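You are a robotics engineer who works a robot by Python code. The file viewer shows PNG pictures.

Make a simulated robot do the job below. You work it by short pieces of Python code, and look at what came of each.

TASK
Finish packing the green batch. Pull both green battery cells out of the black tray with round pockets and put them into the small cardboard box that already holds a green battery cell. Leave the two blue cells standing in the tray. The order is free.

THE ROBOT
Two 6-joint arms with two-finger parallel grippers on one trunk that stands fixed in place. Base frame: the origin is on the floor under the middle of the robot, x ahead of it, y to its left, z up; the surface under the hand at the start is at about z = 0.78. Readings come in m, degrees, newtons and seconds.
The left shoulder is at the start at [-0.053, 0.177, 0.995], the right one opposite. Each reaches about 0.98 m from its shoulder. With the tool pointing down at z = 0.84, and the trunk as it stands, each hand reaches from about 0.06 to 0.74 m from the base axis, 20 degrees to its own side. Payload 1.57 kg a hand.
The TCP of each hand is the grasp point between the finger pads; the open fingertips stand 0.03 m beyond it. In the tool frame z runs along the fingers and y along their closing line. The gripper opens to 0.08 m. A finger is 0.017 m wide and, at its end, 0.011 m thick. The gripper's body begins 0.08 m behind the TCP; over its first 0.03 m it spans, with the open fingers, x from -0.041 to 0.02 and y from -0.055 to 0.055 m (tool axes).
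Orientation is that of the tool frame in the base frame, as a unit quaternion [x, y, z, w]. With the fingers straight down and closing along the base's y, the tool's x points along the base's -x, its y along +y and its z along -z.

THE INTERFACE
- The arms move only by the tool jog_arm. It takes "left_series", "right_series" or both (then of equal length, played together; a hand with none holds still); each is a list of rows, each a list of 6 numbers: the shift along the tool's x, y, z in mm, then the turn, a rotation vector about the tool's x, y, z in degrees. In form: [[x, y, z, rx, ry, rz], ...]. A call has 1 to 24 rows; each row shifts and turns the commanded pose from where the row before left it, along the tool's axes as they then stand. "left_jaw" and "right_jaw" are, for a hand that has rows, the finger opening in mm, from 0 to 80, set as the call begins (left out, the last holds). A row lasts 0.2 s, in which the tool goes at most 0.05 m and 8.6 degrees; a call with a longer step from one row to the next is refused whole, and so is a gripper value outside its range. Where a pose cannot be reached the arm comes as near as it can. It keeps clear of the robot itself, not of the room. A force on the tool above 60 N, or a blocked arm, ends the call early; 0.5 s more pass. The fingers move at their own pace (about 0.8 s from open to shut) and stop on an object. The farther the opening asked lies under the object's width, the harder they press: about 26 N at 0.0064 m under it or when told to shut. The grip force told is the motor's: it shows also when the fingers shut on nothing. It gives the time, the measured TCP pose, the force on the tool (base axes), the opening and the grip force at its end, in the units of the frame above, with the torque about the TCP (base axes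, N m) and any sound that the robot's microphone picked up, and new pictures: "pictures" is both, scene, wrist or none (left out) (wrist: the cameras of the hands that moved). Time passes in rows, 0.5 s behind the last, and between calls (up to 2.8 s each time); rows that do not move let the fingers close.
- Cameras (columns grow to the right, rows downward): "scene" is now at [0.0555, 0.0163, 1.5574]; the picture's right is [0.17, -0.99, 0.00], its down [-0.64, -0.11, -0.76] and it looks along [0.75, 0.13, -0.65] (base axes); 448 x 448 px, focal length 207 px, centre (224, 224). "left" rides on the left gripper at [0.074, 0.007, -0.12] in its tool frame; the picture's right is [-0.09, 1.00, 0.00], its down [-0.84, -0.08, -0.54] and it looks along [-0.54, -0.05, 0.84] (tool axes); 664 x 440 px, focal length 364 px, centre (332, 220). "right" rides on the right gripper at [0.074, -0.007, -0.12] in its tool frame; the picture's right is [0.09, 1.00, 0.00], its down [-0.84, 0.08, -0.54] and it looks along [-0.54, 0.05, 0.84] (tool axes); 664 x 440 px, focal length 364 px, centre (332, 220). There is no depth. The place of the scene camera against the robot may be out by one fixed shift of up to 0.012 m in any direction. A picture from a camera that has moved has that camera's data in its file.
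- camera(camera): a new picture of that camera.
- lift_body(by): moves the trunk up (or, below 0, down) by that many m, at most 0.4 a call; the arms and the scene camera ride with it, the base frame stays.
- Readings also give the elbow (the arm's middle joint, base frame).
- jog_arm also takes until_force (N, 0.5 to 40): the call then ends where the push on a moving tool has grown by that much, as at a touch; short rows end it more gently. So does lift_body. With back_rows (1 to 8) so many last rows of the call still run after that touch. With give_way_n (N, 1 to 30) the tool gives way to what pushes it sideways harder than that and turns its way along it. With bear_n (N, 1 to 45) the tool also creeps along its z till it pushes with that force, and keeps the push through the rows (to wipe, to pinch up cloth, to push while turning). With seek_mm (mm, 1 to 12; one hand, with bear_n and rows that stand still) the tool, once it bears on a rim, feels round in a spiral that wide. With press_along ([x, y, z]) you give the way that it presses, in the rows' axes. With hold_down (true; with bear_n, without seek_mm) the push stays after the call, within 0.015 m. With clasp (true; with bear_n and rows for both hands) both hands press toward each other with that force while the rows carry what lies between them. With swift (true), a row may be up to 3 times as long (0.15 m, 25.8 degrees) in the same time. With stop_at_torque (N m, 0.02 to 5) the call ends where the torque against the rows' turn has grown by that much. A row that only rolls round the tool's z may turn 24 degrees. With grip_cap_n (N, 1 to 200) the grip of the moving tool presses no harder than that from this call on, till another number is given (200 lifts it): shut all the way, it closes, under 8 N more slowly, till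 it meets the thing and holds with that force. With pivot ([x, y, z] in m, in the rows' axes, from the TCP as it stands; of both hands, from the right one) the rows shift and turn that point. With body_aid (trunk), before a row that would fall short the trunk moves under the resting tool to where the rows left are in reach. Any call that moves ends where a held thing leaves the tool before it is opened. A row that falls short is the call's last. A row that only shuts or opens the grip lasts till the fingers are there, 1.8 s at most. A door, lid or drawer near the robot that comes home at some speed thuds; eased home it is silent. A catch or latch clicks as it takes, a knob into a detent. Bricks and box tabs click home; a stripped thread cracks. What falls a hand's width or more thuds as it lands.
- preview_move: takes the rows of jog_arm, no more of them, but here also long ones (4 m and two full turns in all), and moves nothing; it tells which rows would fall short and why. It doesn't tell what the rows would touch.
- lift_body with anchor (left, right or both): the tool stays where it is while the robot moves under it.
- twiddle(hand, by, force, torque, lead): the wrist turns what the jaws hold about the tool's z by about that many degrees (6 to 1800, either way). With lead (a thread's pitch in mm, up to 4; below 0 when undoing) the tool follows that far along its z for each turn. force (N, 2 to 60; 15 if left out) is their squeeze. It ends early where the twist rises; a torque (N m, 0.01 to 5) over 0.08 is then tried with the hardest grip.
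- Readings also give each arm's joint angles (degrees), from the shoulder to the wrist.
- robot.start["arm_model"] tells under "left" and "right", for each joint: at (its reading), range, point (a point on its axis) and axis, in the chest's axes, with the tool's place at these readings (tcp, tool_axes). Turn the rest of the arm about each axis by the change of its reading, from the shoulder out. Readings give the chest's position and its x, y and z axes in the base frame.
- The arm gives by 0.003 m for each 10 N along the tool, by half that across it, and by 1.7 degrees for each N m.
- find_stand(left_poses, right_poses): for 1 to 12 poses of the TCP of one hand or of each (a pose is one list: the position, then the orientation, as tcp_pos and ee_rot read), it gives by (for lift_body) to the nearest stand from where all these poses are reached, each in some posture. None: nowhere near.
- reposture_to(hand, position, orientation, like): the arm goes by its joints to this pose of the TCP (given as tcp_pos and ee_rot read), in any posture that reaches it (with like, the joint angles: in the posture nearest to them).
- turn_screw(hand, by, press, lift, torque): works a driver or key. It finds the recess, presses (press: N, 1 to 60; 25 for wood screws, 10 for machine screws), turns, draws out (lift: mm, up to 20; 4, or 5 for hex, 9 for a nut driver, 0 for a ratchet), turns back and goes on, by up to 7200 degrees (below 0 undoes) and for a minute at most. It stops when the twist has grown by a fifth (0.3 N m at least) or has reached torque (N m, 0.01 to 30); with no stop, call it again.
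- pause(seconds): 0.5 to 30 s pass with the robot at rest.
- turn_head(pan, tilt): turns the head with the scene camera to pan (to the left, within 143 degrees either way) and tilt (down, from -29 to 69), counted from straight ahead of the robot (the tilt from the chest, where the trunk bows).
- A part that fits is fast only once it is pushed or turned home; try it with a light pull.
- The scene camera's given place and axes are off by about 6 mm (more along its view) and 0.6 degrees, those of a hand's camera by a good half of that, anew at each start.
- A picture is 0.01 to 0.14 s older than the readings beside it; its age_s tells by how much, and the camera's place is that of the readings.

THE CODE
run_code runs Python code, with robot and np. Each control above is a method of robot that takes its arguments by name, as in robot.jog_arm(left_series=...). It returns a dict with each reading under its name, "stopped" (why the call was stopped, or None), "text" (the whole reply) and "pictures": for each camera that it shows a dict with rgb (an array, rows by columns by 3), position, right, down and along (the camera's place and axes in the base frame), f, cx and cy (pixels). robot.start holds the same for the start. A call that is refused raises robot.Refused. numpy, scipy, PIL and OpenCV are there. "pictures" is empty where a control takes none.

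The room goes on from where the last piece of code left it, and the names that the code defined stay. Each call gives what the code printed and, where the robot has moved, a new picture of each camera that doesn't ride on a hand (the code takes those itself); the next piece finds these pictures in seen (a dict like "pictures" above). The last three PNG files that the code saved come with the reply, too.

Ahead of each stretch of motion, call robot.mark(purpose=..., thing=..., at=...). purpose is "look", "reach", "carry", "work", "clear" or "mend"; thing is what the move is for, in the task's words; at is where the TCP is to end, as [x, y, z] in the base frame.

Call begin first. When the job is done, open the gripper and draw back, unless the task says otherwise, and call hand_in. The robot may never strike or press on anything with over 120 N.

Request:
begin()

```text
The code runs in /workdir/runs/start0.
time_s: 0.0
left_tcp_pos: [0.4179, 0.2665, 1.082]
left_ee_rot: [-0.001, 1.0, 0.0, -0.001]
left_force: [0.6, -0.5, -0.3]
left_wrist_torque: [0.01, 0.01, -0.01]
left_width: 0.0801
left_gripper_force: 0.0
left_joint angles: [12.1, 2.9, 0.0, 85.0, 1.7, 82.2, -12.2]
left_elbow: [0.0102, 0.1794, 1.3338]
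right_tcp_pos: [0.5179, -0.0837, 1.1487]
right_ee_rot: [0.0, 1.0, 0.0, 0.0]
right_force: [0.4, 0.3, 0.0]
right_wrist_torque: [0.01, 0.0, 0.06]
right_width: 0.08
right_gripper_force: 0.1
right_joint angles: [-10.2, 23.1, 0.0, 65.2, -1.4, 82.1, 10.3]
right_elbow: [0.1227, -0.1511, 1.2877]
trunk travel left (down, up): [-0.277, 0.05]
chest position: [-0.0836, 0.0002, 0.9991]
chest axes: [[0.9902, -0.0002, -0.1396], [0.0002, 1.0, 0.0], [0.1396, 0.0, 0.9902]]
head pan, tilt: [9.5, 40.6]
at 0 s; pictures: scene
```

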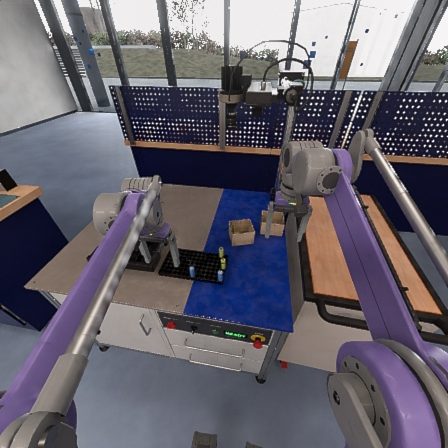

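```python
from PIL import Image
import json
print(robot.start.keys())
print(robot.start['text'])
print(robot.start['arm_model'])
def cam(n):
    r=robot.camera(camera=n)
    return r['pictures'][n]
P={n:cam(n) for n in ['scene','left','right']}
for n,p in P.items():
    print(n,{k:v for k,v in p.items() if k!='rgb'})
Image.fromarray(P['left']['rgb']).resize((1328,880),Image.LANCZOS).save('l.png')
Image.fromarray(P['right']['rgb']).resize((1328,880),Image.LANCZOS).save('r.png')
Image.fromarray(P['scene']['rgb'][170:330,110:320]).resize((1260,960),Image.BICUBIC).save('s.png')
```

```text
dict_keys(['stopped', 'text', 'time_s', 'left_tcp_pos', 'left_ee_rot', 'left_force', 'left_wrist_torque', 'left_width', 'left_gripper_force', 'left_joint angles', 'left_elbow', 'right_tcp_pos', 'right_ee_rot', 'right_force', 'right_wrist_torque', 'right_width', 'right_gripper_force', 'right_joint angles', 'right_elbow', 'trunk travel left (down, up)', 'chest position', 'chest axes', 'head pan, tilt', 'pictures', 'arm_model'])
time_s: 0.0
left_tcp_pos: [0.4179, 0.2665, 1.082]
left_ee_rot: [-0.001, 1.0, 0.0, -0.001]
left_force: [0.6, -0.5, -0.3]
left_wrist_torque: [0.01, 0.01, -0.01]
left_width: 0.0801
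left_gripper_force: 0.0
left_joint angles: [12.1, 2.9, 0.0, 85.0, 1.7, 82.2, -12.2]
left_elbow: [0.0102, 0.1794, 1.3338]
right_tcp_pos: [0.5179, -0.0837, 1.1487]
right_ee_rot: [0.0, 1.0, 0.0, 0.0]
right_force: [0.4, 0.3, 0.0]
right_wrist_torque: [0.01, 0.0, 0.06]
right_width: 0.08
right_gripper_force: 0.1
right_joint angles: [-10.2, 23.1, 0.0, 65.2, -1.4, 82.1, 10.3]
right_elbow: [0.1227, -0.1511, 1.2877]
trunk travel left (down, up): [-0.277, 0.05]
chest position: [-0.0836, 0.0002, 0.9991]
chest axes: [[0.9902, -0.0002, -0.1396], [0.0002, 1.0, 0.0], [0.1396, 0.0, 0.9902]]
head pan, tilt: [9.5, 40.6]
{'left': {'at': [12.12, 2.92, 0.0, 85.01, 1.69, 82.16, -12.25], 'range': [[-129.0, 129.0], [-52.0, 84.0], [0.0, 0.0], [28.0, 167.0], [-164.0, 164.0], [-115.0, 115.0], [-172.0, 172.0]], 'point': [[0.03, 0.1766, -0.1619], [0.03, 0.1766, 0.0], [0.0351, 0.1777, 0.1028], [0.0471, 0.1802, 0.3428], [0.3557, 0.2465, 0.3703], [0.4534, 0.2675, 0.3703], [0.4625, 0.2675, 0.3059]], 'axis': [[0.0, 0.0, 1.0], [0.0, 0.0, 0.0], [0.0, 0.0, 0.0], [0.0, 0.0, 0.0], [-0.9777, -0.21, 0.0], [-0.2099, 0.9773, -0.0295], [-0.1396, 0.0, 0.9902]], 'slides': [False, False, False, False, False, False, False], 'tcp': [0.4841, 0.2675, 0.1524], 'tool_axes': [[-0.9902, 0.0002, -0.1396], [0.0002, 1.0, 0.0001], [0.1396, 0.0, -0.9902]]}, 'right': {'at': [-10.2, 23.07, 0.0, 65.2, -1.44, 82.08, 10.31], 'range': [[-129.0, 129.0], [-52.0, 84.0], [0.0, 0.0], [28.0, 167.0], [-164.0, 164.0], [-115.0, 115.0], [-172.0, 172.0]], 'point': [[0.03, -0.1766, -0.1619], [0.03, -0.1766, 0.0], [0.0697, -0.1694, 0.0947], [0.1624, -0.1527, 0.3157], [0.4454, -0.1018, 0.4486], [0.5438, -0.0841, 0.4486], [0.5529, -0.0841, 0.3843]], 'axis': [[0.0, 0.0, -1.0], [0.0, 0.0, 0.0], [0.0, 0.0, 0.0], [0.0, 0.0, 0.0], [0.9842, 0.1771, 0.0], [-0.177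, 0.9839, -0.025], [0.14, 0.0, -0.9902]], 'slides': [False, False, False, False, False, False, False], 'tcp': [0.5746, -0.0841, 0.2308], 'tool_axes': [[-0.9902, 0.0001, -0.14], [0.0001, 1.0, 0.0], [0.14, 0.0, -0.9902]]}}
scene {'position': array([0.0555, 0.0163, 1.5574]), 'right': array([ 0.1657, -0.9862,  0.    ]), 'down': array([-0.6418, -0.1078, -0.7593]), 'along': array([ 0.7488,  0.1258, -0.6508]), 'f': 206.6, 'cx': 224.0, 'cy': 224.0, 'age_s': 0.016}
left {'position': array([0.3434, 0.2745, 1.2031]), 'right': array([9.280e-02, 9.957e-01, 3.000e-04]), 'down': array([ 0.8369, -0.0782,  0.5418]), 'along': array([ 0.5395, -0.05  , -0.8405]), 'f': 363.7, 'cx': 332.0, 'cy': 220.0, 'age_s': 0.034}
right {'position': array([ 0.4452, -0.0924,  1.2675]), 'right': array([-9.030e-02,  9.959e-01,  9.000e-04]), 'down': array([0.837 , 0.0753, 0.542 ]), 'along': array([ 0.5397,  0.0497, -0.8404]), 'f': 363.7, 'cx': 332.0, 'cy': 220.0, 'age_s': 0.045}
at 0 s; pictures: l.png, r.png, s.png
```

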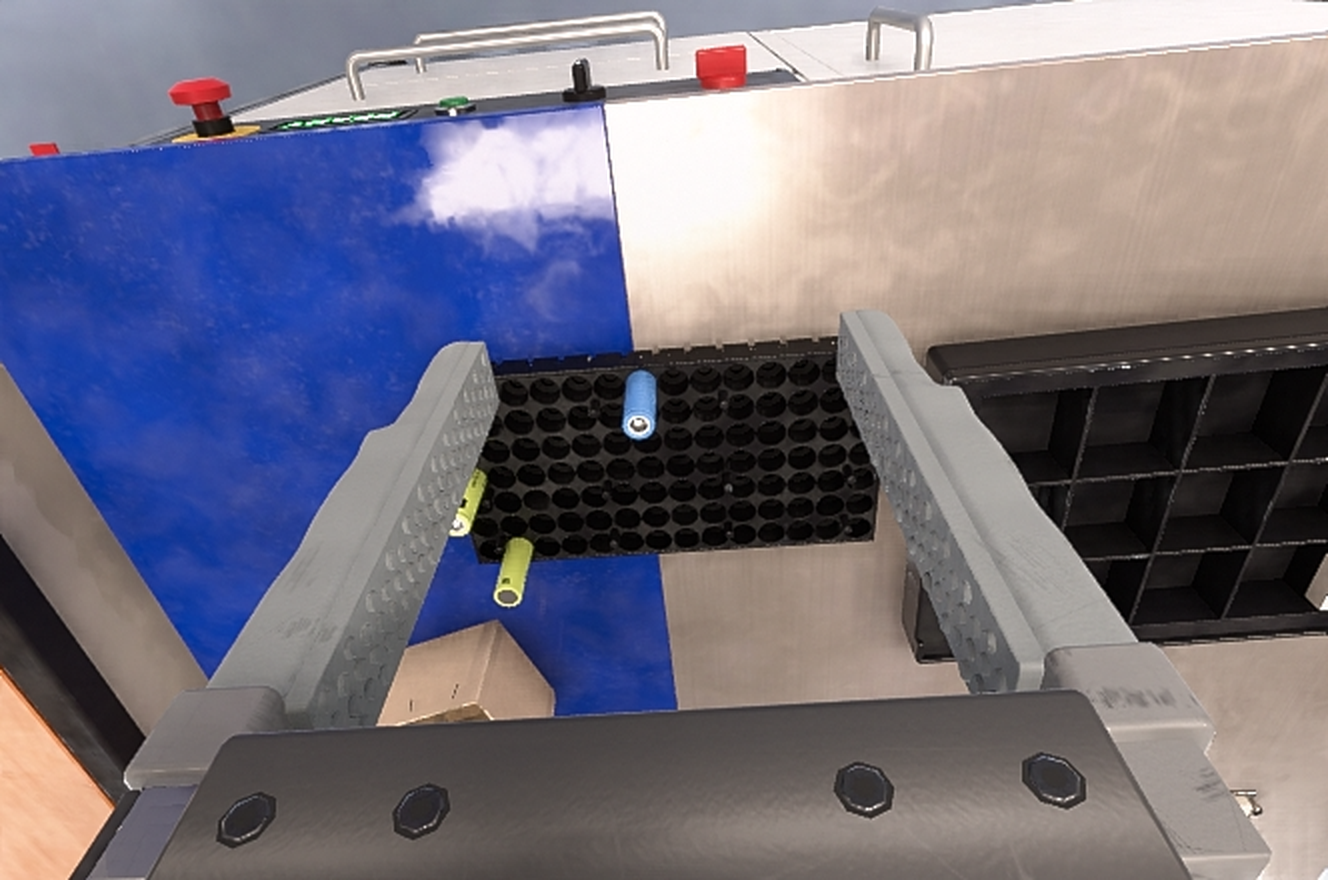

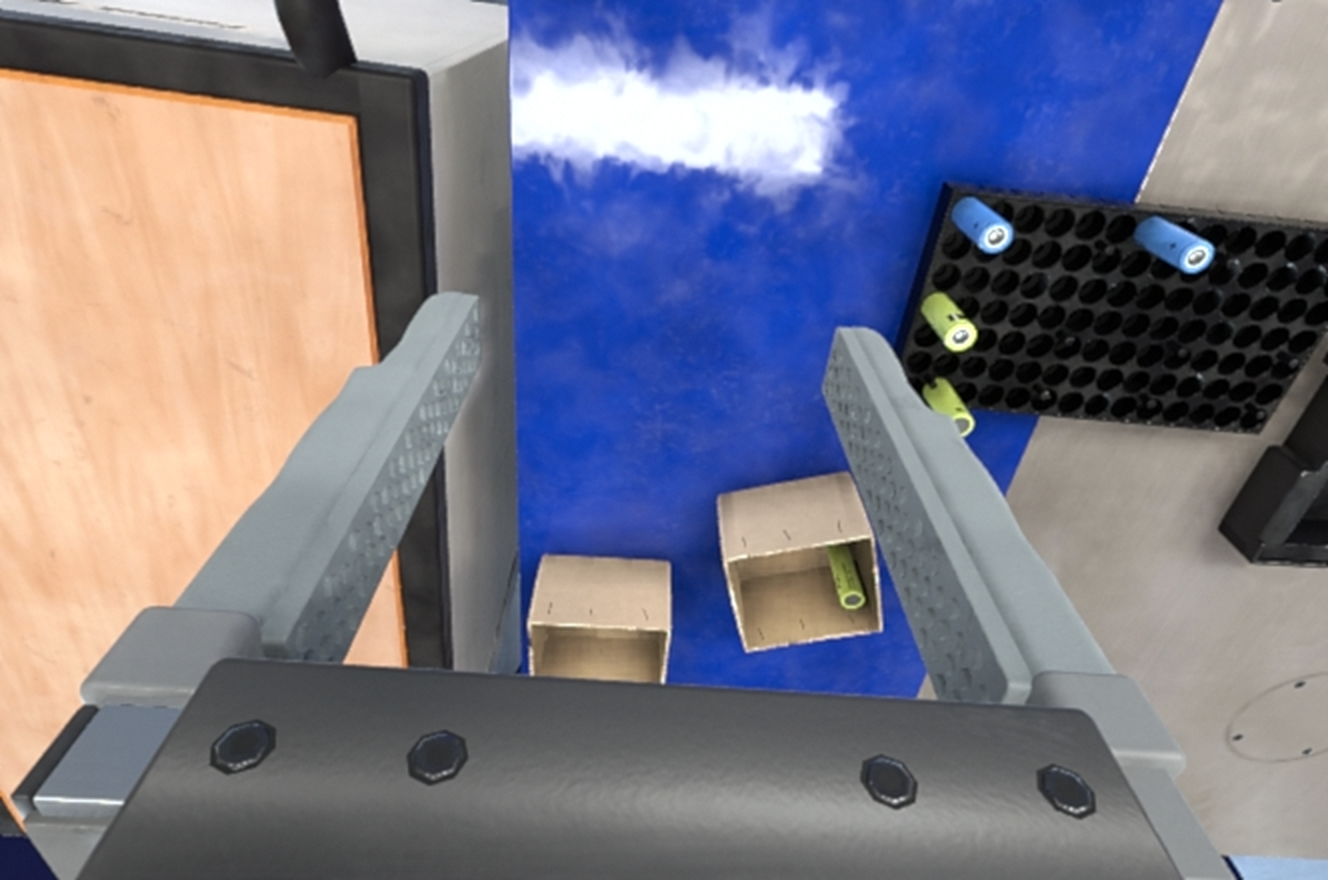

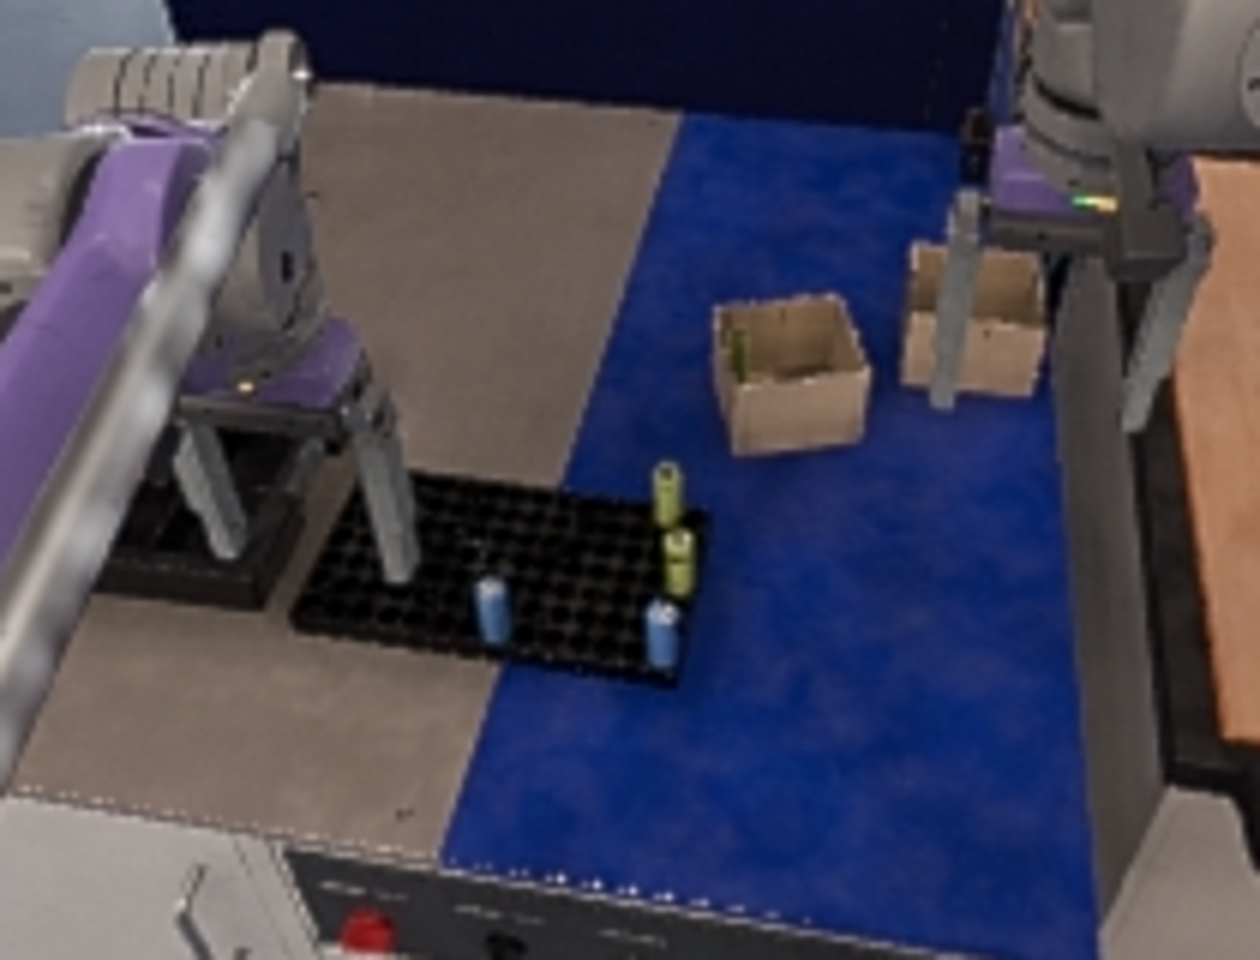

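```python
from PIL import ImageDraw
def zoom(p,x0,y0,x1,y1,s,fn,gamma=1.0,pts=None,grid=10):
    a=p['rgb'][y0:y1,x0:x1].astype(float)/255
    a=(a**gamma*255).astype(np.uint8)
    im=Image.fromarray(a).resize(((x1-x0)*s,(y1-y0)*s),Image.BICUBIC)
    d=ImageDraw.Draw(im)
    for x in range((x0//grid+1)*grid,x1,grid):
        d.line([((x-x0)*s,0),((x-x0)*s,8)],fill=(255,0,0)); d.text(((x-x0)*s+2,8),str(x),fill=(255,255,0))
    for y in range((y0//grid+1)*grid,y1,grid):
        d.line([(0,(y-y0)*s),(8,(y-y0)*s)],fill=(255,0,0)); d.text((10,(y-y0)*s-4),str(y),fill=(255,255,0))
    if pts is not None:
        for (u,v) in pts:
            X=(u-x0)*s;Y=(v-y0)*s
            d.line([(X-5,Y),(X+5,Y)],fill=(255,0,0));d.line([(X,Y-5),(X,Y+5)],fill=(255,0,0))
    im.save(fn)
zoom(P['left'],200,160,350,320,7,'l.png',0.7)
zoom(P['right'],440,80,620,230,7,'r.png',0.7)
zoom(P['right'],345,220,465,340,8,'r2.png',0.8)
```

```text
at 0 s; pictures: l.png, r.png, r2.png
```

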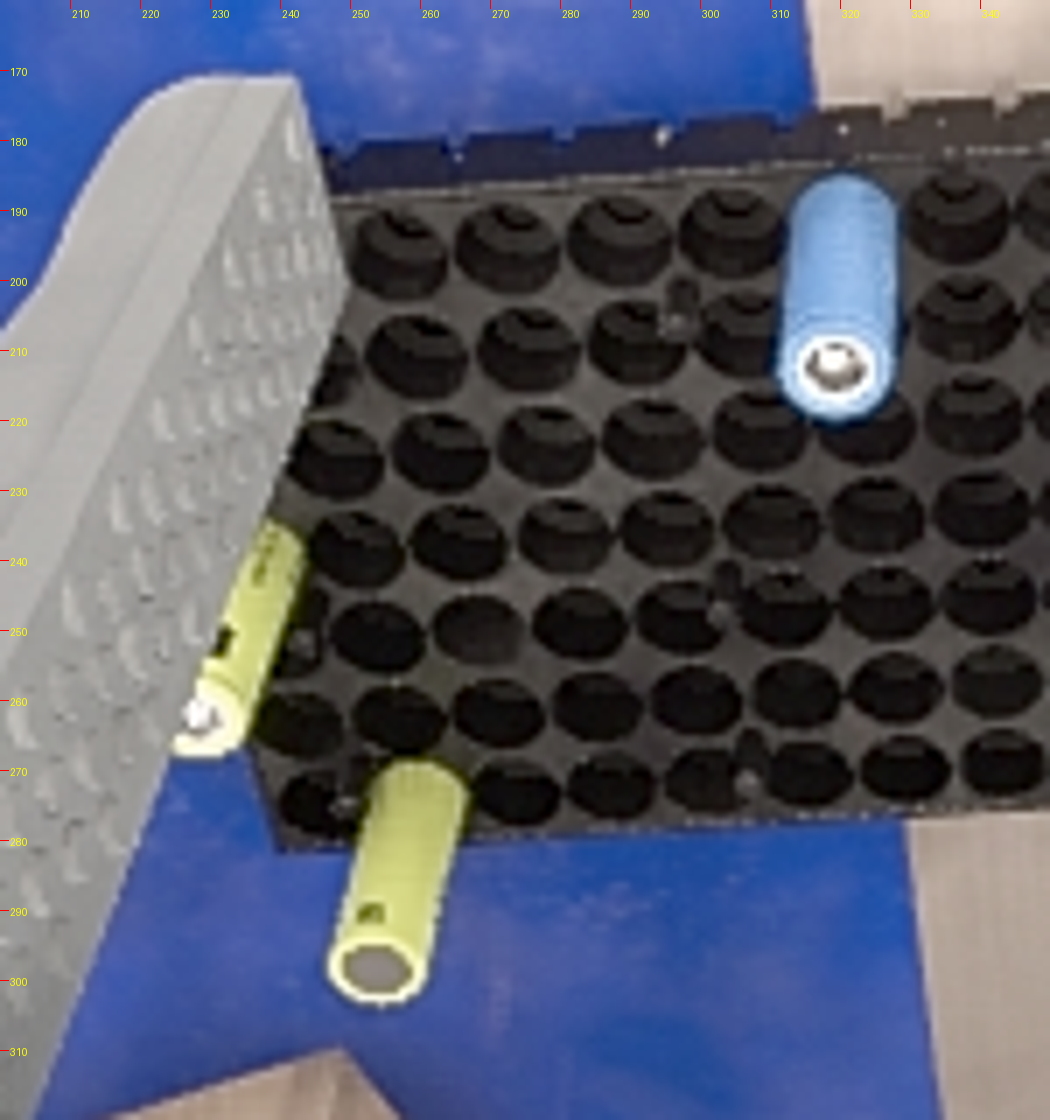

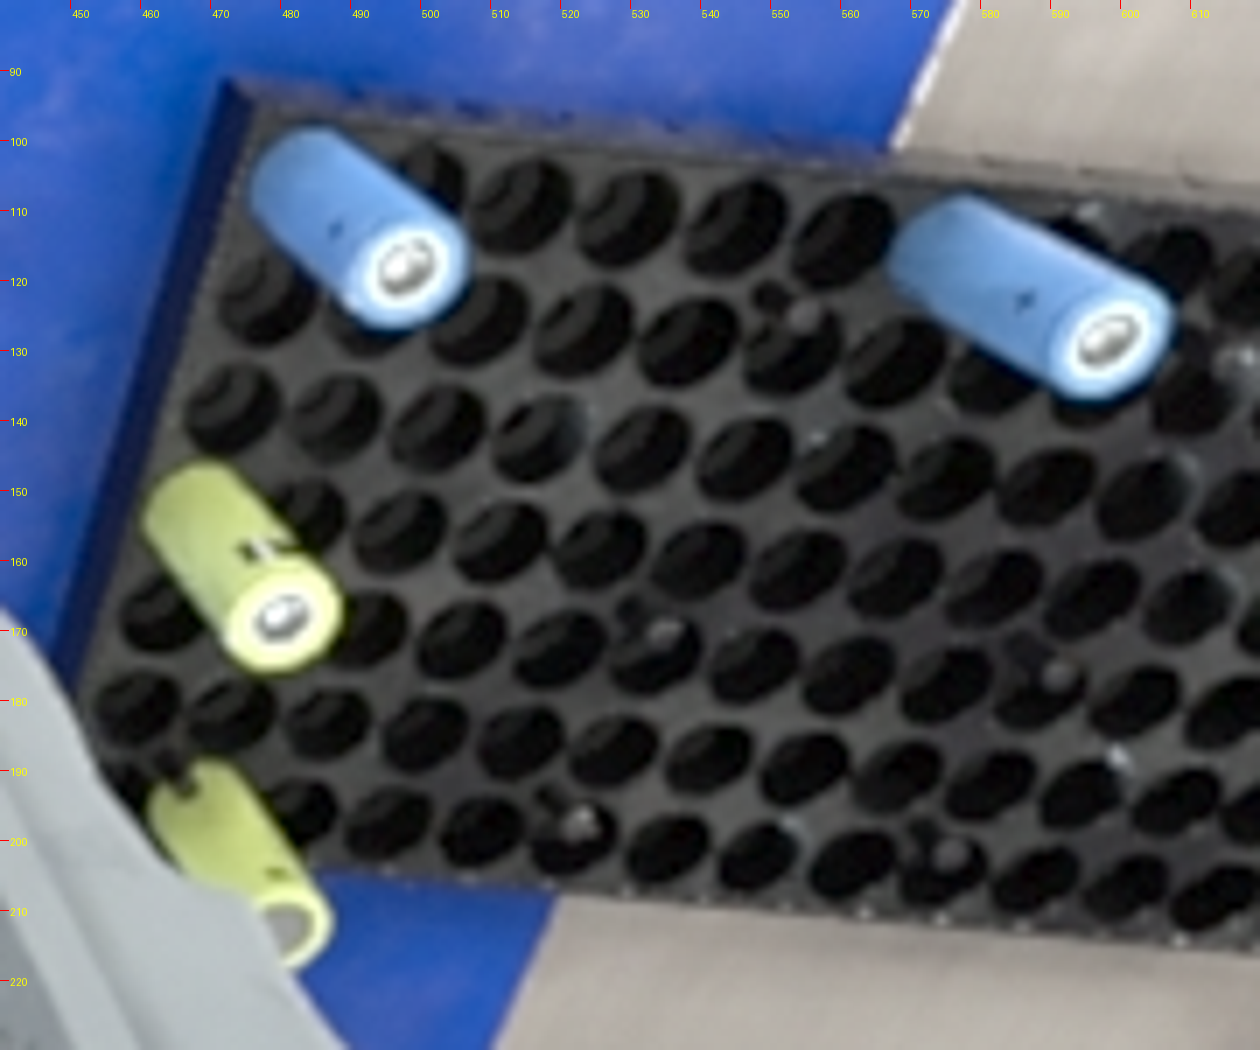

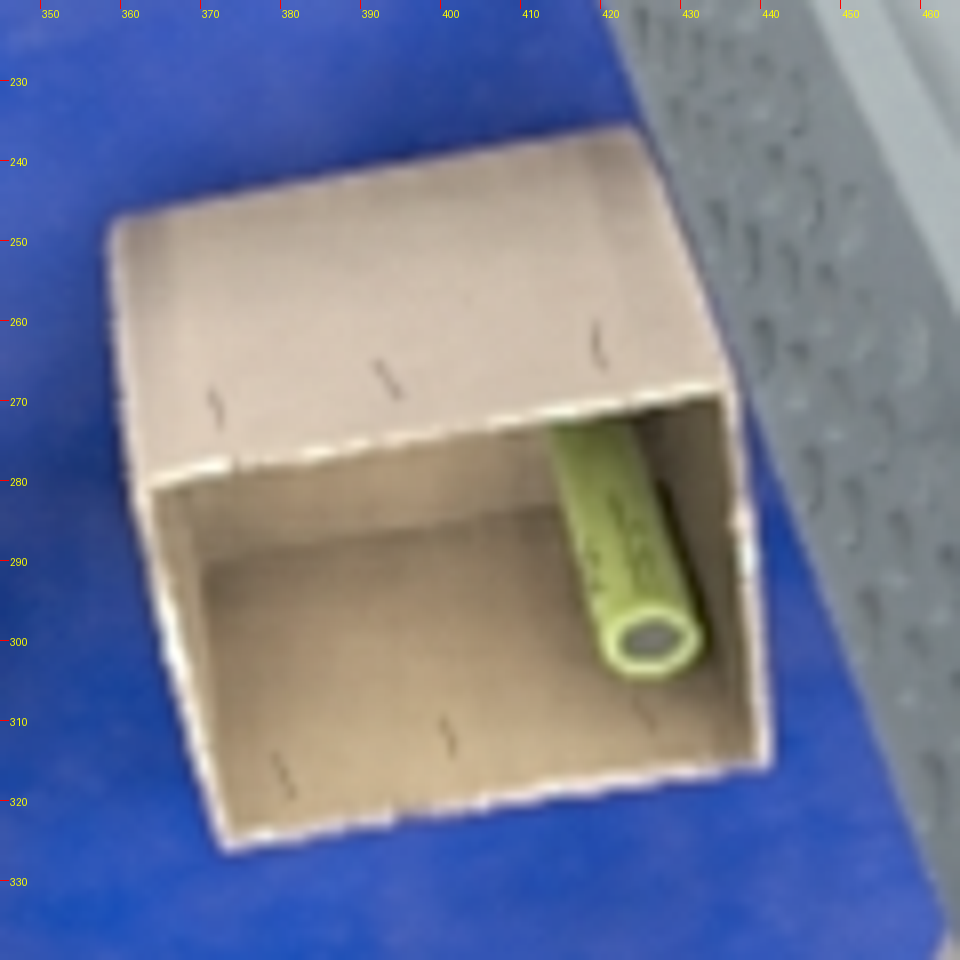

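```python
def ray(p,u,v):
    d=p['along']+p['right']*(u-p['cx'])/p['f']+p['down']*(v-p['cy'])/p['f']
    return np.array(p['position']),d/np.linalg.norm(d)
def tri(obs):
    A=np.zeros((3,3));b=np.zeros(3);R=[]
    for p,u,v in obs:
        o,d=ray(p,u,v);M=np.eye(3)-np.outer(d,d);A+=M;b+=M@o;R.append((o,M))
    x=np.linalg.solve(A,b)
    return x.round(4),[round(float(np.linalg.norm(M@(x-o))),4) for o,M in R]
def onz(p,u,v,z):
    o,d=ray(p,u,v);return (o+d*(z-o[2])/d[2]).round(4)
def proj(p,X):
    d=np.array(X)-p['position'];z=d@p['along']
    return np.array([p['cx']+p['f']*(d@p['right'])/z,p['cy']+p['f']*(d@p['down'])/z])
L,Rr,S=P['left'],P['right'],P['scene']
l=lambda x,y:(L,200+x/7,160+y/7)
r=lambda x,y:(Rr,440+x/7,80+y/7)
r2=lambda x,y:(Rr,345+x/8,220+y/8)
s=lambda x,y:(S,110+x/6,170+y/6)
print('blue mid',tri([l(835,366),r(1110,340)]),tri([l(835,366),r(1110,340),s(490,586)]))
print('G1',tri([l(203,716),r(283,617)]),tri([l(203,716),r(283,617),s(680,540)]))
print('G2',tri([l(378,969),r(279,926)]),tri([l(378,969),r(279,926),s(668,471)]))
print('blue corner',tri([r(406,266),s(663,612)]))
print('pin',tri([l(677,322),r(805,315)]),tri([l(722,612),r(665,630)]),tri([l(748,781),r(581,822)]))
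print('pockets',tri([l(731,231),r(841,238)]),tri([l(620,240),r(737,228)]),tri([l(510,793),r(286,815)]),tri([l(580,623),r(460,637)]))
print('box bottom near-left',tri([l(345,1048),r2(635,125)]),tri([l(345,1048),r2(635,125),s(733,457)]))
print('box rim nl',tri([r2(732,383),s(729,383)]),'nr',tri([r2(140,480),s(870,370)]),'fr',tri([r2(225,848),s(838,295)]),'fl',tri([r2(768,765),s(715,306)]))
print('rim nl w left',tri([r2(732,383),(L,476/2,703/2)]))
print('packed',tri([r2(651,638),s(737,335)]))
zoom(P['left'],180,300,300,375,10,'l.png',0.8)
zoom(P['scene'],205,205,270,290,14,'s.png',0.7)
```

```text
blue mid (array([0.5608, 0.239 , 0.8434]), [0.0013, 0.0013]) (array([0.5618, 0.2388, 0.8481]), [0.0022, 0.0045, 0.0059])
G1 (array([0.6253, 0.1156, 0.8413]), [0.0019, 0.0019]) (array([0.6263, 0.1156, 0.8454]), [0.0023, 0.0048, 0.0061])
G2 (array([0.6893, 0.1347, 0.8428]), [0.002, 0.002]) (array([0.6904, 0.1351, 0.8466]), [0.0018, 0.0051, 0.0064])
blue corner (array([0.5577, 0.1124, 0.8558]), [0.0046, 0.0046])
pin (array([0.5708, 0.2083, 0.8079]), [0.0012, 0.0012]) (array([0.6349, 0.2075, 0.8086]), [0.0019, 0.0019]) (array([0.6781, 0.2071, 0.8086]), [0.0016, 0.0016])
pockets (array([0.5603, 0.2184, 0.7936]), [0.0016, 0.0016]) (array([0.5601, 0.1981, 0.794 ]), [0.0016, 0.0016]) (array([0.6901, 0.1539, 0.793 ]), [0.0016, 0.0016]) (array([0.6462, 0.1762, 0.7935]), [0.0018, 0.0018])
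box bottom near-left (array([0.7825, 0.0941, 0.7722]), [0.002, 0.002]) (array([0.783 , 0.0949, 0.7751]), [0.0006, 0.0043, 0.0046])
box rim nl (array([0.7908, 0.0999, 0.8514]), [0.0069, 0.0069]) nr (array([ 0.8011, -0.0128,  0.8758]), [0.0056, 0.0056]) fr (array([0.922 , 0.0216, 0.8526]), [0.0044, 0.0044]) fl (array([0.8829, 0.1271, 0.857 ]), [0.0047, 0.0047])
rim nl w left (array([0.7814, 0.0938, 0.8559]), [0.0017, 0.0017])
packed (array([0.8696, 0.1047, 0.8372]), [0.0053, 0.0053])
at 0 s; pictures: l.png, s.png
```

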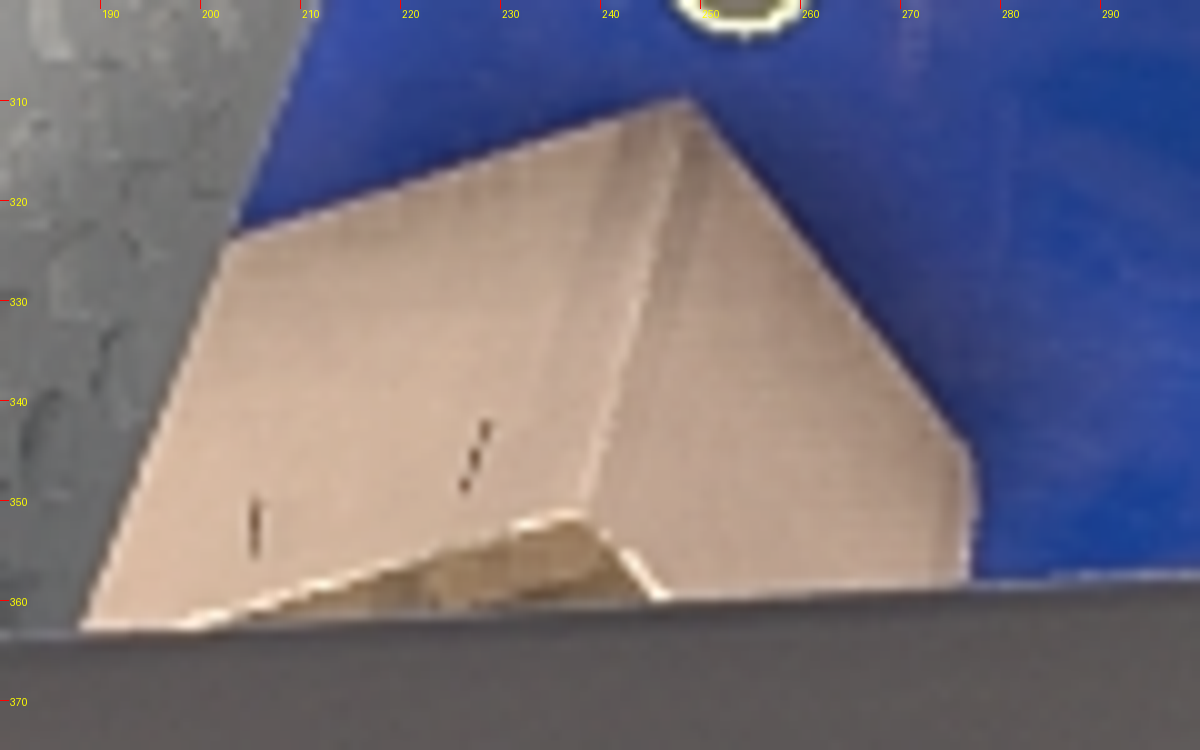

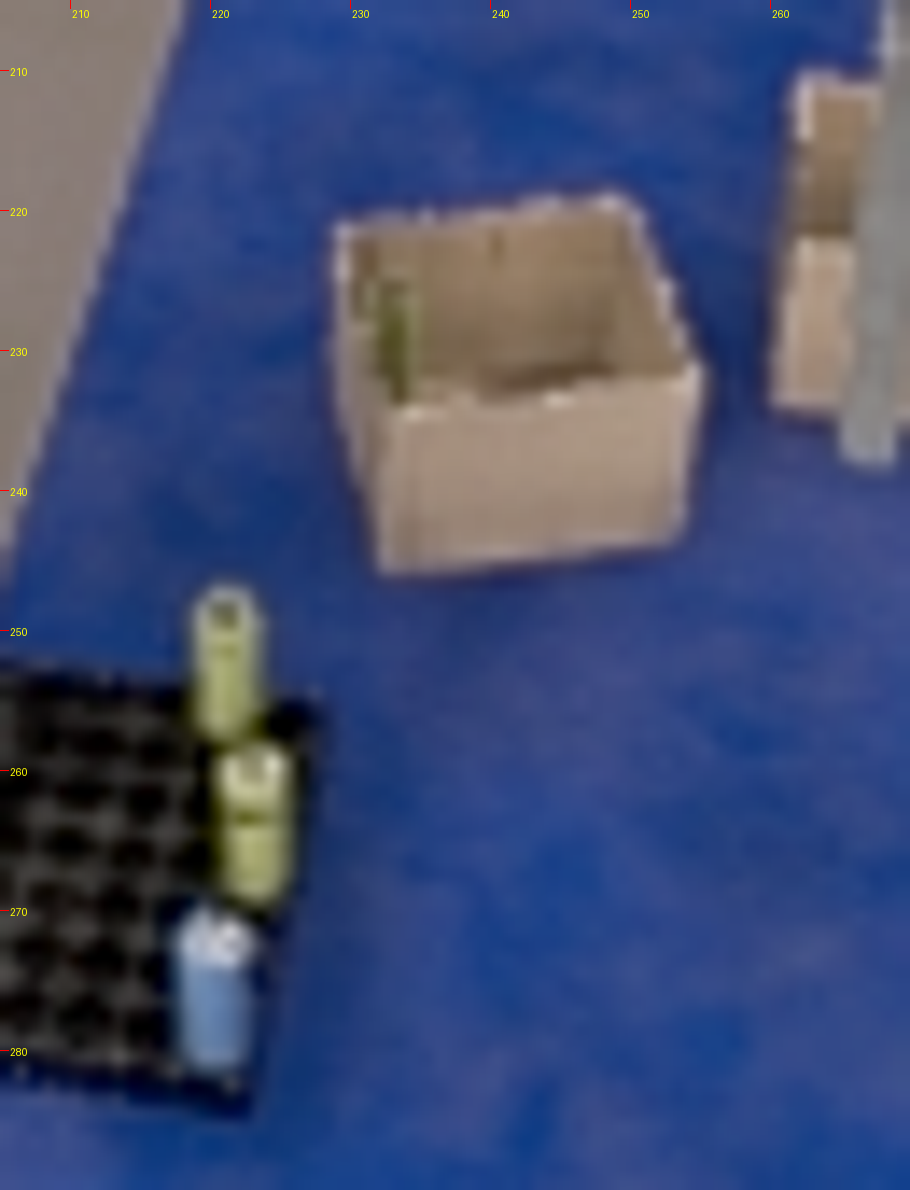

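```python
from scipy.spatial.transform import Rotation as Rot
for z in (0.856,0.86):
    c=[onz(*r2(*q),z) for q in [(732,383),(140,480),(225,848),(768,765)]]
    print(z,c,[np.linalg.norm(c[i]-c[(i+1)%4]).round(4) for i in range(4)],np.mean(c,0))
    print([np.degrees(np.arctan2(*(c[(i+1)%4]-c[i])[[1,0]])).round(1) for i in range(4)])
print(onz(*r2(651,638),0.84), onz(*r2(635,125),0.775), onz(*r2(110,220),0.775), onz(*r2(200,565),0.777))
def quat(yaw=0,pitch=0):
    # pitch>0 : fingers lean forward
    return (Rot.from_euler('z',yaw,degrees=True)*Rot.from_euler('y',-pitch,degrees=True)*Rot.from_quat([0,1,0,0])).as_quat()
for pitch in (0,10,20,30,45):
  for hand in ('left','right'):
    poses=[[0.625,0.116,0.85]+list(quat(0,pitch)),[0.69,0.135,0.85]+list(quat(0,pitch)),[0.85,0.04,0.85]+list(quat(17,pitch)),[0.85,0.04,0.95]+list(quat(17,pitch))]
    try:
        o=robot.find_stand(**{hand+'_poses':poses}); print(pitch,hand,o['text'])
    except Exception as e: print(pitch,hand,e)
```

```text
0.856 [array([0.7792, 0.0927, 0.856 ]), array([ 0.8125, -0.0126,  0.856 ]), array([0.9116, 0.0187, 0.856 ]), array([0.8774, 0.1246, 0.856 ])] [np.float64(0.1104), np.float64(0.1039), np.float64(0.1113), np.float64(0.1033)] [0.845175 0.05585  0.856   ]
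[np.float64(-72.5), np.float64(17.5), np.float64(107.9), np.float64(-162.0)]
0.86 [array([0.7759, 0.0909, 0.86  ]), array([ 0.8089, -0.0134,  0.86  ]), array([0.9071, 0.0176, 0.86  ]), array([0.8732, 0.1225, 0.86  ])] [np.float64(0.1094), np.float64(0.103), np.float64(0.1102), np.float64(0.1023)] [0.841275 0.0544   0.86    ]
[np.float64(-72.4), np.float64(17.5), np.float64(107.9), np.float64(-162.0)]
[0.8599 0.1    0.84  ] [0.7784 0.092  0.775 ] [ 0.8126 -0.0131  0.775 ] [0.9075 0.02   0.777 ]
0 left by: None
0 right by: None
10 left by: None
10 right by: None
20 left by: None
20 right by: None
30 left by: None
30 right by: None
45 left by: None
45 right by: None
at 0 s; pictures: scene
```

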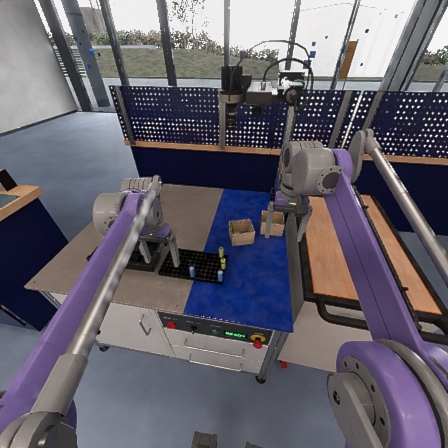

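```python
for hand in ('left','right'):
  for pos in ([0.625,0.116,0.85],[0.69,0.135,0.85],[0.69,0.135,0.95],[0.80,0.07,0.85],[0.83,0.04,0.85],[0.83,0.04,0.95],[0.86,0.04,0.85]):
    out=[]
    for pitch in (0,10,20,30,45,60):
        o=robot.find_stand(**{hand+'_poses':[pos+[float(v) for v in quat(0,pitch)]]}); out.append(o.get('by'))
    print(hand,pos,out)
print(o.keys(), o['text'])
print(quat(0,20), Rot.from_quat(quat(0,20)).as_matrix().round(2))
```

```text
left [0.625, 0.116, 0.85] [0.0, 0.0, 0.0, 0.0, 0.0, 0.0]
left [0.69, 0.135, 0.85] [None, 0.0, 0.0, 0.0, 0.0, 0.0]
left [0.69, 0.135, 0.95] [None, None, 0.0, 0.0, 0.0, 0.0]
left [0.8, 0.07, 0.85] [None, None, None, None, 0.0, 0.0]
left [0.83, 0.04, 0.85] [None, None, None, None, None, 0.0]
left [0.83, 0.04, 0.95] [None, None, None, None, None, 0.0]
left [0.86, 0.04, 0.85] [None, None, None, None, None, None]
right [0.625, 0.116, 0.85] [None, 0.0, 0.0, 0.0, 0.0, 0.0]
right [0.69, 0.135, 0.85] [None, None, None, 0.0, 0.0, 0.0]
right [0.69, 0.135, 0.95] [None, None, None, 0.0, 0.0, 0.0]
right [0.8, 0.07, 0.85] [None, None, None, None, None, 0.0]
right [0.83, 0.04, 0.85] [None, None, None, None, None, None]
right [0.83, 0.04, 0.95] [None, None, None, None, None, None]
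right [0.86, 0.04, 0.85] [None, None, None, None, None, None]
dict_keys(['stopped', 'text', 'by', 'pictures']) by: None
[0.         0.98480775 0.         0.17364818] [[-0.94  0.    0.34]
 [ 0.    1.    0.  ]
 [-0.34  0.   -0.94]]
at 0 s; pictures: scene
```

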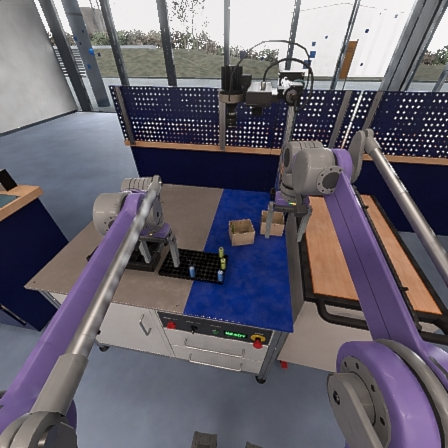

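```python
st=robot.start
def pose(h,s=None):
    s=s or st
    return np.array(s[h+'_tcp_pos'],float),Rot.from_quat(s[h+'_ee_rot'])
def row(p0,R0,p1,R1):
    return [float(v) for v in np.r_[R0.inv().apply(np.array(p1)-p0)*1000,(R0.inv()*R1).as_rotvec(degrees=True)]]
def Rq(yaw=0,pitch=0): return Rot.from_quat(quat(yaw,pitch))
def prev(h,poses):
    p,R=pose(h);rows=[]
    for p1,R1 in poses:
        rows.append(row(p,R,p1,R1));p,R=np.array(p1,float),R1
    return robot.preview_move(**{h+'_series':rows})
for pos,yaw,pitch in [([0.69,0.135,0.85],0,0),([0.83,0.05,0.85],0,0),([0.83,0.05,0.85],-8,20),([0.83,0.05,0.85],-8,30),([0.83,0.05,0.85],-8,40),([0.83,0.05,0.85],-8,50)]:
    o=prev('left',[(pos,Rq(yaw,pitch))]);print(pos,pitch,o['text'],'\n')
```

```text
[0.69, 0.135, 0.85] 0 every row is in reach 

[0.83, 0.05, 0.85] 0 left hand would fall short: row 1 (row 1: the arm is stretched; short by 0.188 m and 0.0 degrees; no clear posture reaches the last pose from here; with body_aid the robot looks for a place from which the rows are in reach) 

[0.83, 0.05, 0.85] 20 left hand would fall short: row 1 (row 1: the arm is stretched; short by 0.098 m and 4.0 degrees; no clear posture reaches the last pose from here; with body_aid the robot looks for a place from which the rows are in reach) 

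[0.83, 0.05, 0.85] 30 left hand would fall short: row 1 (row 1: the arm is stretched; short by 0.041 m and 2.0 degrees; the last pose is in reach with the trunk moved by 0.05 m; with body_aid the robot looks for a place from which the rows are in reach) 

[0.83, 0.05, 0.85] 40 every row is in reach 

[0.83, 0.05, 0.85] 50 every row is in reach
at 0 s; pictures: scene
```

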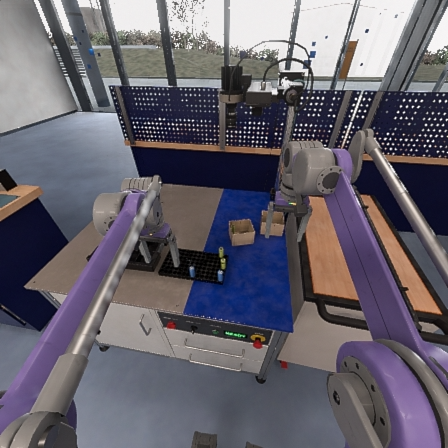

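```python
import re,time
def code(t):
    if 'every row is in reach' in t: return 'ok'
    m=re.search(r'trunk moved by (-?[\d.]+) m',t)
    sh=re.search(r'short by ([\d.]+) m',t)
    return ('T'+m.group(1) if m else 'X')+('/'+sh.group(1) if sh else '')
t0=time.time()
for z in (0.84,0.94):
  for pitch in (20,25,30,35,40):
    print(z,pitch,[ (x,code(prev('left',[([x,0.06,z],Rq(-8,pitch))])['text'])) for x in (0.78,0.80,0.82,0.84,0.86)], round(time.time()-t0))
```

```text
0.84 20 [(0.78, 'T0.05/0.014'), (0.8, 'T0.05/0.048'), (0.82, 'X/0.08'), (0.84, 'X/0.11'), (0.86, 'X/0.139')] 1
0.84 25 [(0.78, 'ok'), (0.8, 'T0.05/0.018'), (0.82, 'T0.05/0.05'), (0.84, 'X/0.084'), (0.86, 'X/0.114')] 2
0.84 30 [(0.78, 'ok'), (0.8, 'ok'), (0.82, 'T0.05/0.022'), (0.84, 'T0.05/0.055'), (0.86, 'X/0.087')] 3
0.84 35 [(0.78, 'ok'), (0.8, 'ok'), (0.82, 'ok'), (0.84, 'T0.05/0.026'), (0.86, 'X/0.06')] 4
0.84 40 [(0.78, 'ok'), (0.8, 'ok'), (0.82, 'ok'), (0.84, 'ok'), (0.86, 'T0.05/0.033')] 4
0.94 20 [(0.78, 'T0.05/0.045'), (0.8, 'T0.05/0.076'), (0.82, 'X/0.105'), (0.84, 'X/0.133'), (0.86, 'X/0.162')] 6
0.94 25 [(0.78, 'T0.05/0.014'), (0.8, 'T0.05/0.045'), (0.82, 'T0.05/0.079'), (0.84, 'X/0.109'), (0.86, 'X/0.14')] 7
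0.94 30 [(0.78, 'ok'), (0.8, 'T0.05/0.013'), (0.82, 'T0.05/0.048'), (0.84, 'X/0.082'), (0.86, 'X/0.113')] 8
0.94 35 [(0.78, 'ok'), (0.8, 'ok'), (0.82, 'T0.05/0.016'), (0.84, 'T0.05/0.05'), (0.86, 'X/0.085')] 8
0.94 40 [(0.78, 'ok'), (0.8, 'ok'), (0.82, 'ok'), (0.84, 'T0.05/0.02'), (0.86, 'T0.05/0.055')] 9
at 0 s; pictures: scene
```

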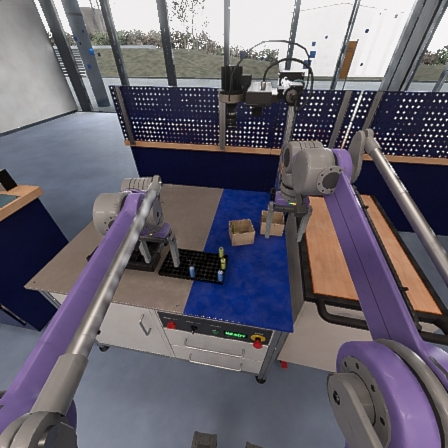

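```python
zoom(P['left'],400,140,600,360,5,'a.png',1.0,grid=20)
zoom(P['left'],70,150,270,370,5,'b.png',1.0,grid=20)
zoom(P['scene'],255,130,345,250,9,'s.png',0.7)
```

```text
at 0 s; pictures: a.png, b.png, s.png
```

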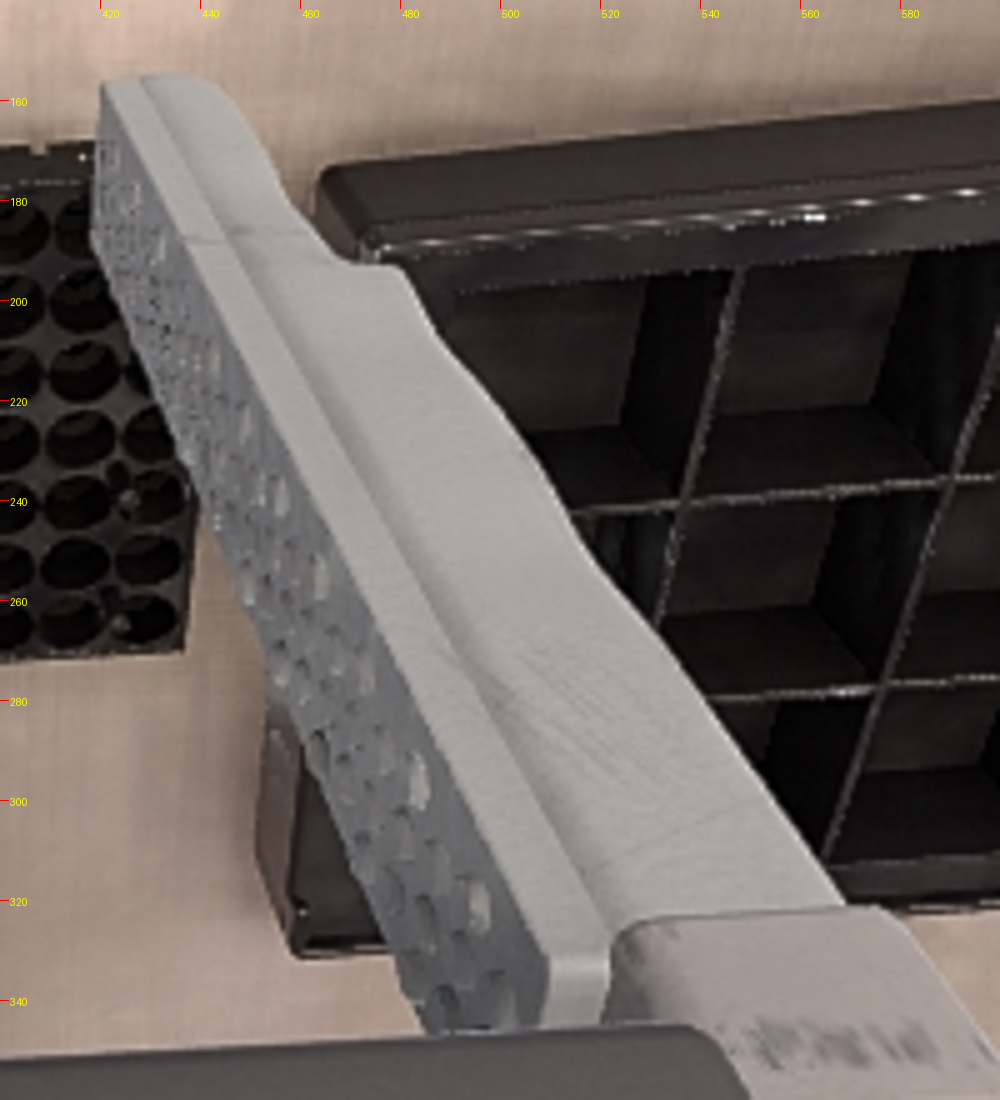

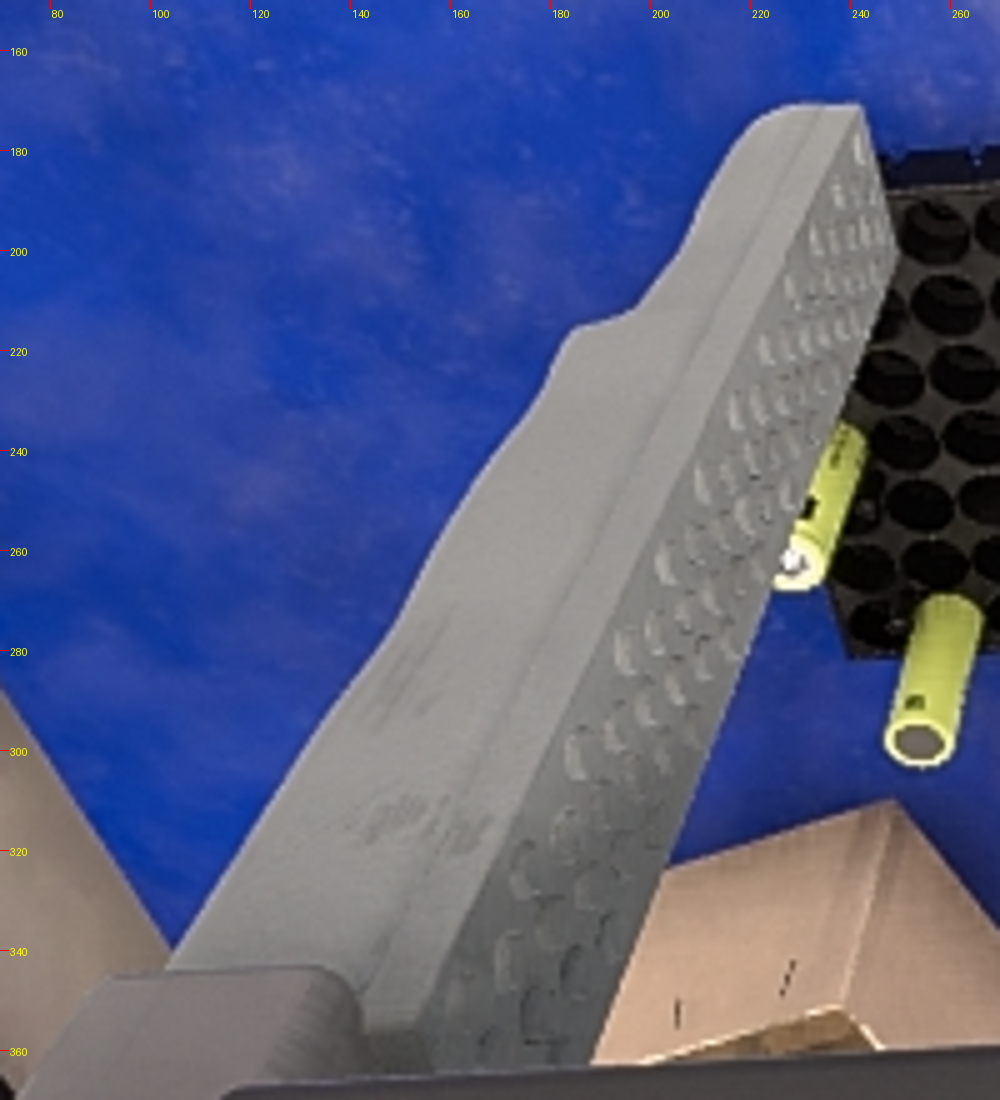

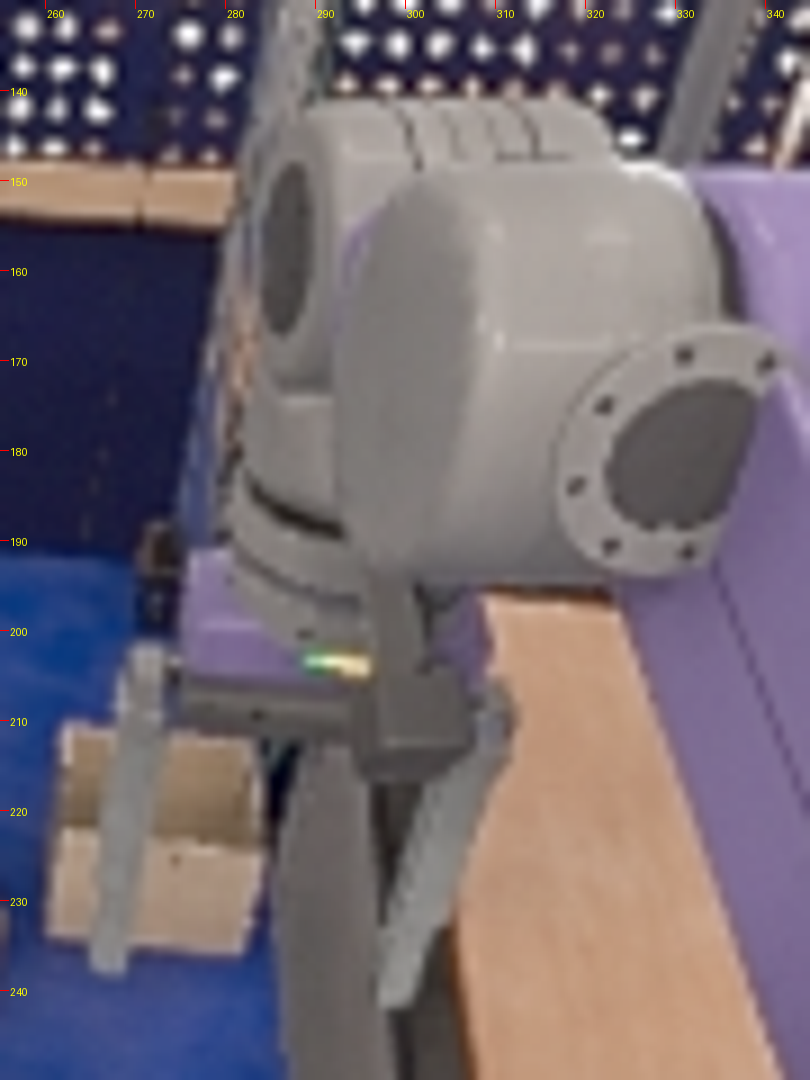

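```python
p0,R0=pose('left')
def tocam_tool(p,p0,R0):
    return dict(position=R0.inv().apply(p['position']-p0),right=R0.inv().apply(p['right']),down=R0.inv().apply(p['down']),along=R0.inv().apply(p['along']),f=p['f'],cx=p['cx'],cy=p['cy'])
CT=tocam_tool(L,p0,R0);print(CT)
def onax(p,u,v,ax,val):
    o,d=ray(p,u,v);return (o+d*(val-o[ax])/d[ax]).round(4)
a=lambda x,y:(400+x/5,140+y/5)
b=lambda x,y:(70+x/5,150+y/5)
print('inner +y',[onax(CT,*a(*q),1,0.04) for q in [(102,82),(91,242),(548,957),(400,985)]])
print('inner -y',[onax(CT,*b(*q),1,-0.04) for q in [(861,105),(898,258),(414,1028),(592,1062)]])
print('outer +y',[onax(CT,*a(*q),0,0.0085) for q in [(102,82),(220,90),(290,200),(400,268),(660,630),(848,905),(548,957)]])
print('outer -y',[onax(CT,*b(*q),0,0.0085) for q in [(861,105),(750,128),(680,250),(575,328),(385,645),(170,968),(414,1028)]])
for X in ([.0085,.04,.03],[-.0085,.04,.03],[.0085,-.04,.03],[-.0085,-.04,.03]): print(proj(CT,X).round(1))
print(a(102,82),a(91,242),b(861,105),b(898,258))
```

```text
{'position': array([ 0.0747259 ,  0.00814923, -0.12095077]), 'right': array([-9.47904248e-02,  9.95512410e-01, -4.87590425e-04]), 'down': array([-0.83565665, -0.07987256, -0.54347256]), 'along': array([-0.54107884, -0.05108058,  0.83941942]), 'f': 363.7, 'cx': 332.0, 'cy': 220.0}
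inner +y [array([0.0097, 0.04  , 0.0243]), array([-0.0068,  0.04  ,  0.0263]), array([ 0.0093,  0.04  , -0.0688]), array([-0.0076,  0.04  , -0.0565])]
inner -y [array([ 0.0066, -0.04  ,  0.0327]), array([-0.0096, -0.04  ,  0.0322]), array([ 0.0068, -0.04  , -0.0673]), array([-0.0094, -0.04  , -0.0575])]
outer +y [array([0.0085, 0.0406, 0.0271]), array([0.0085, 0.0498, 0.0233]), array([0.0085, 0.0497, 0.0026]), array([ 0.0085,  0.0541, -0.0088]), array([ 0.0085,  0.0542, -0.0479]), array([ 0.0085,  0.0539, -0.0664]), array([ 0.0085,  0.0404, -0.0681])]
outer -y [array([ 0.0085, -0.0386,  0.0283]), array([ 0.0085, -0.0481,  0.0254]), array([ 0.0085, -0.0479,  0.0036]), array([ 0.0085, -0.0527, -0.0072]), array([ 0.0085, -0.052 , -0.0418]), array([ 0.0085, -0.0526, -0.0643]), array([ 0.0085, -0.0388, -0.0686])]
[417.7 153.9]
[416.5 187.9]
[240.  169.6]
[248.2 202. ]
(420.4, 156.4) (418.2, 188.4) (242.2, 171.0) (249.6, 201.6)
at 0 s; pictures: none, as the robot has not moved
```

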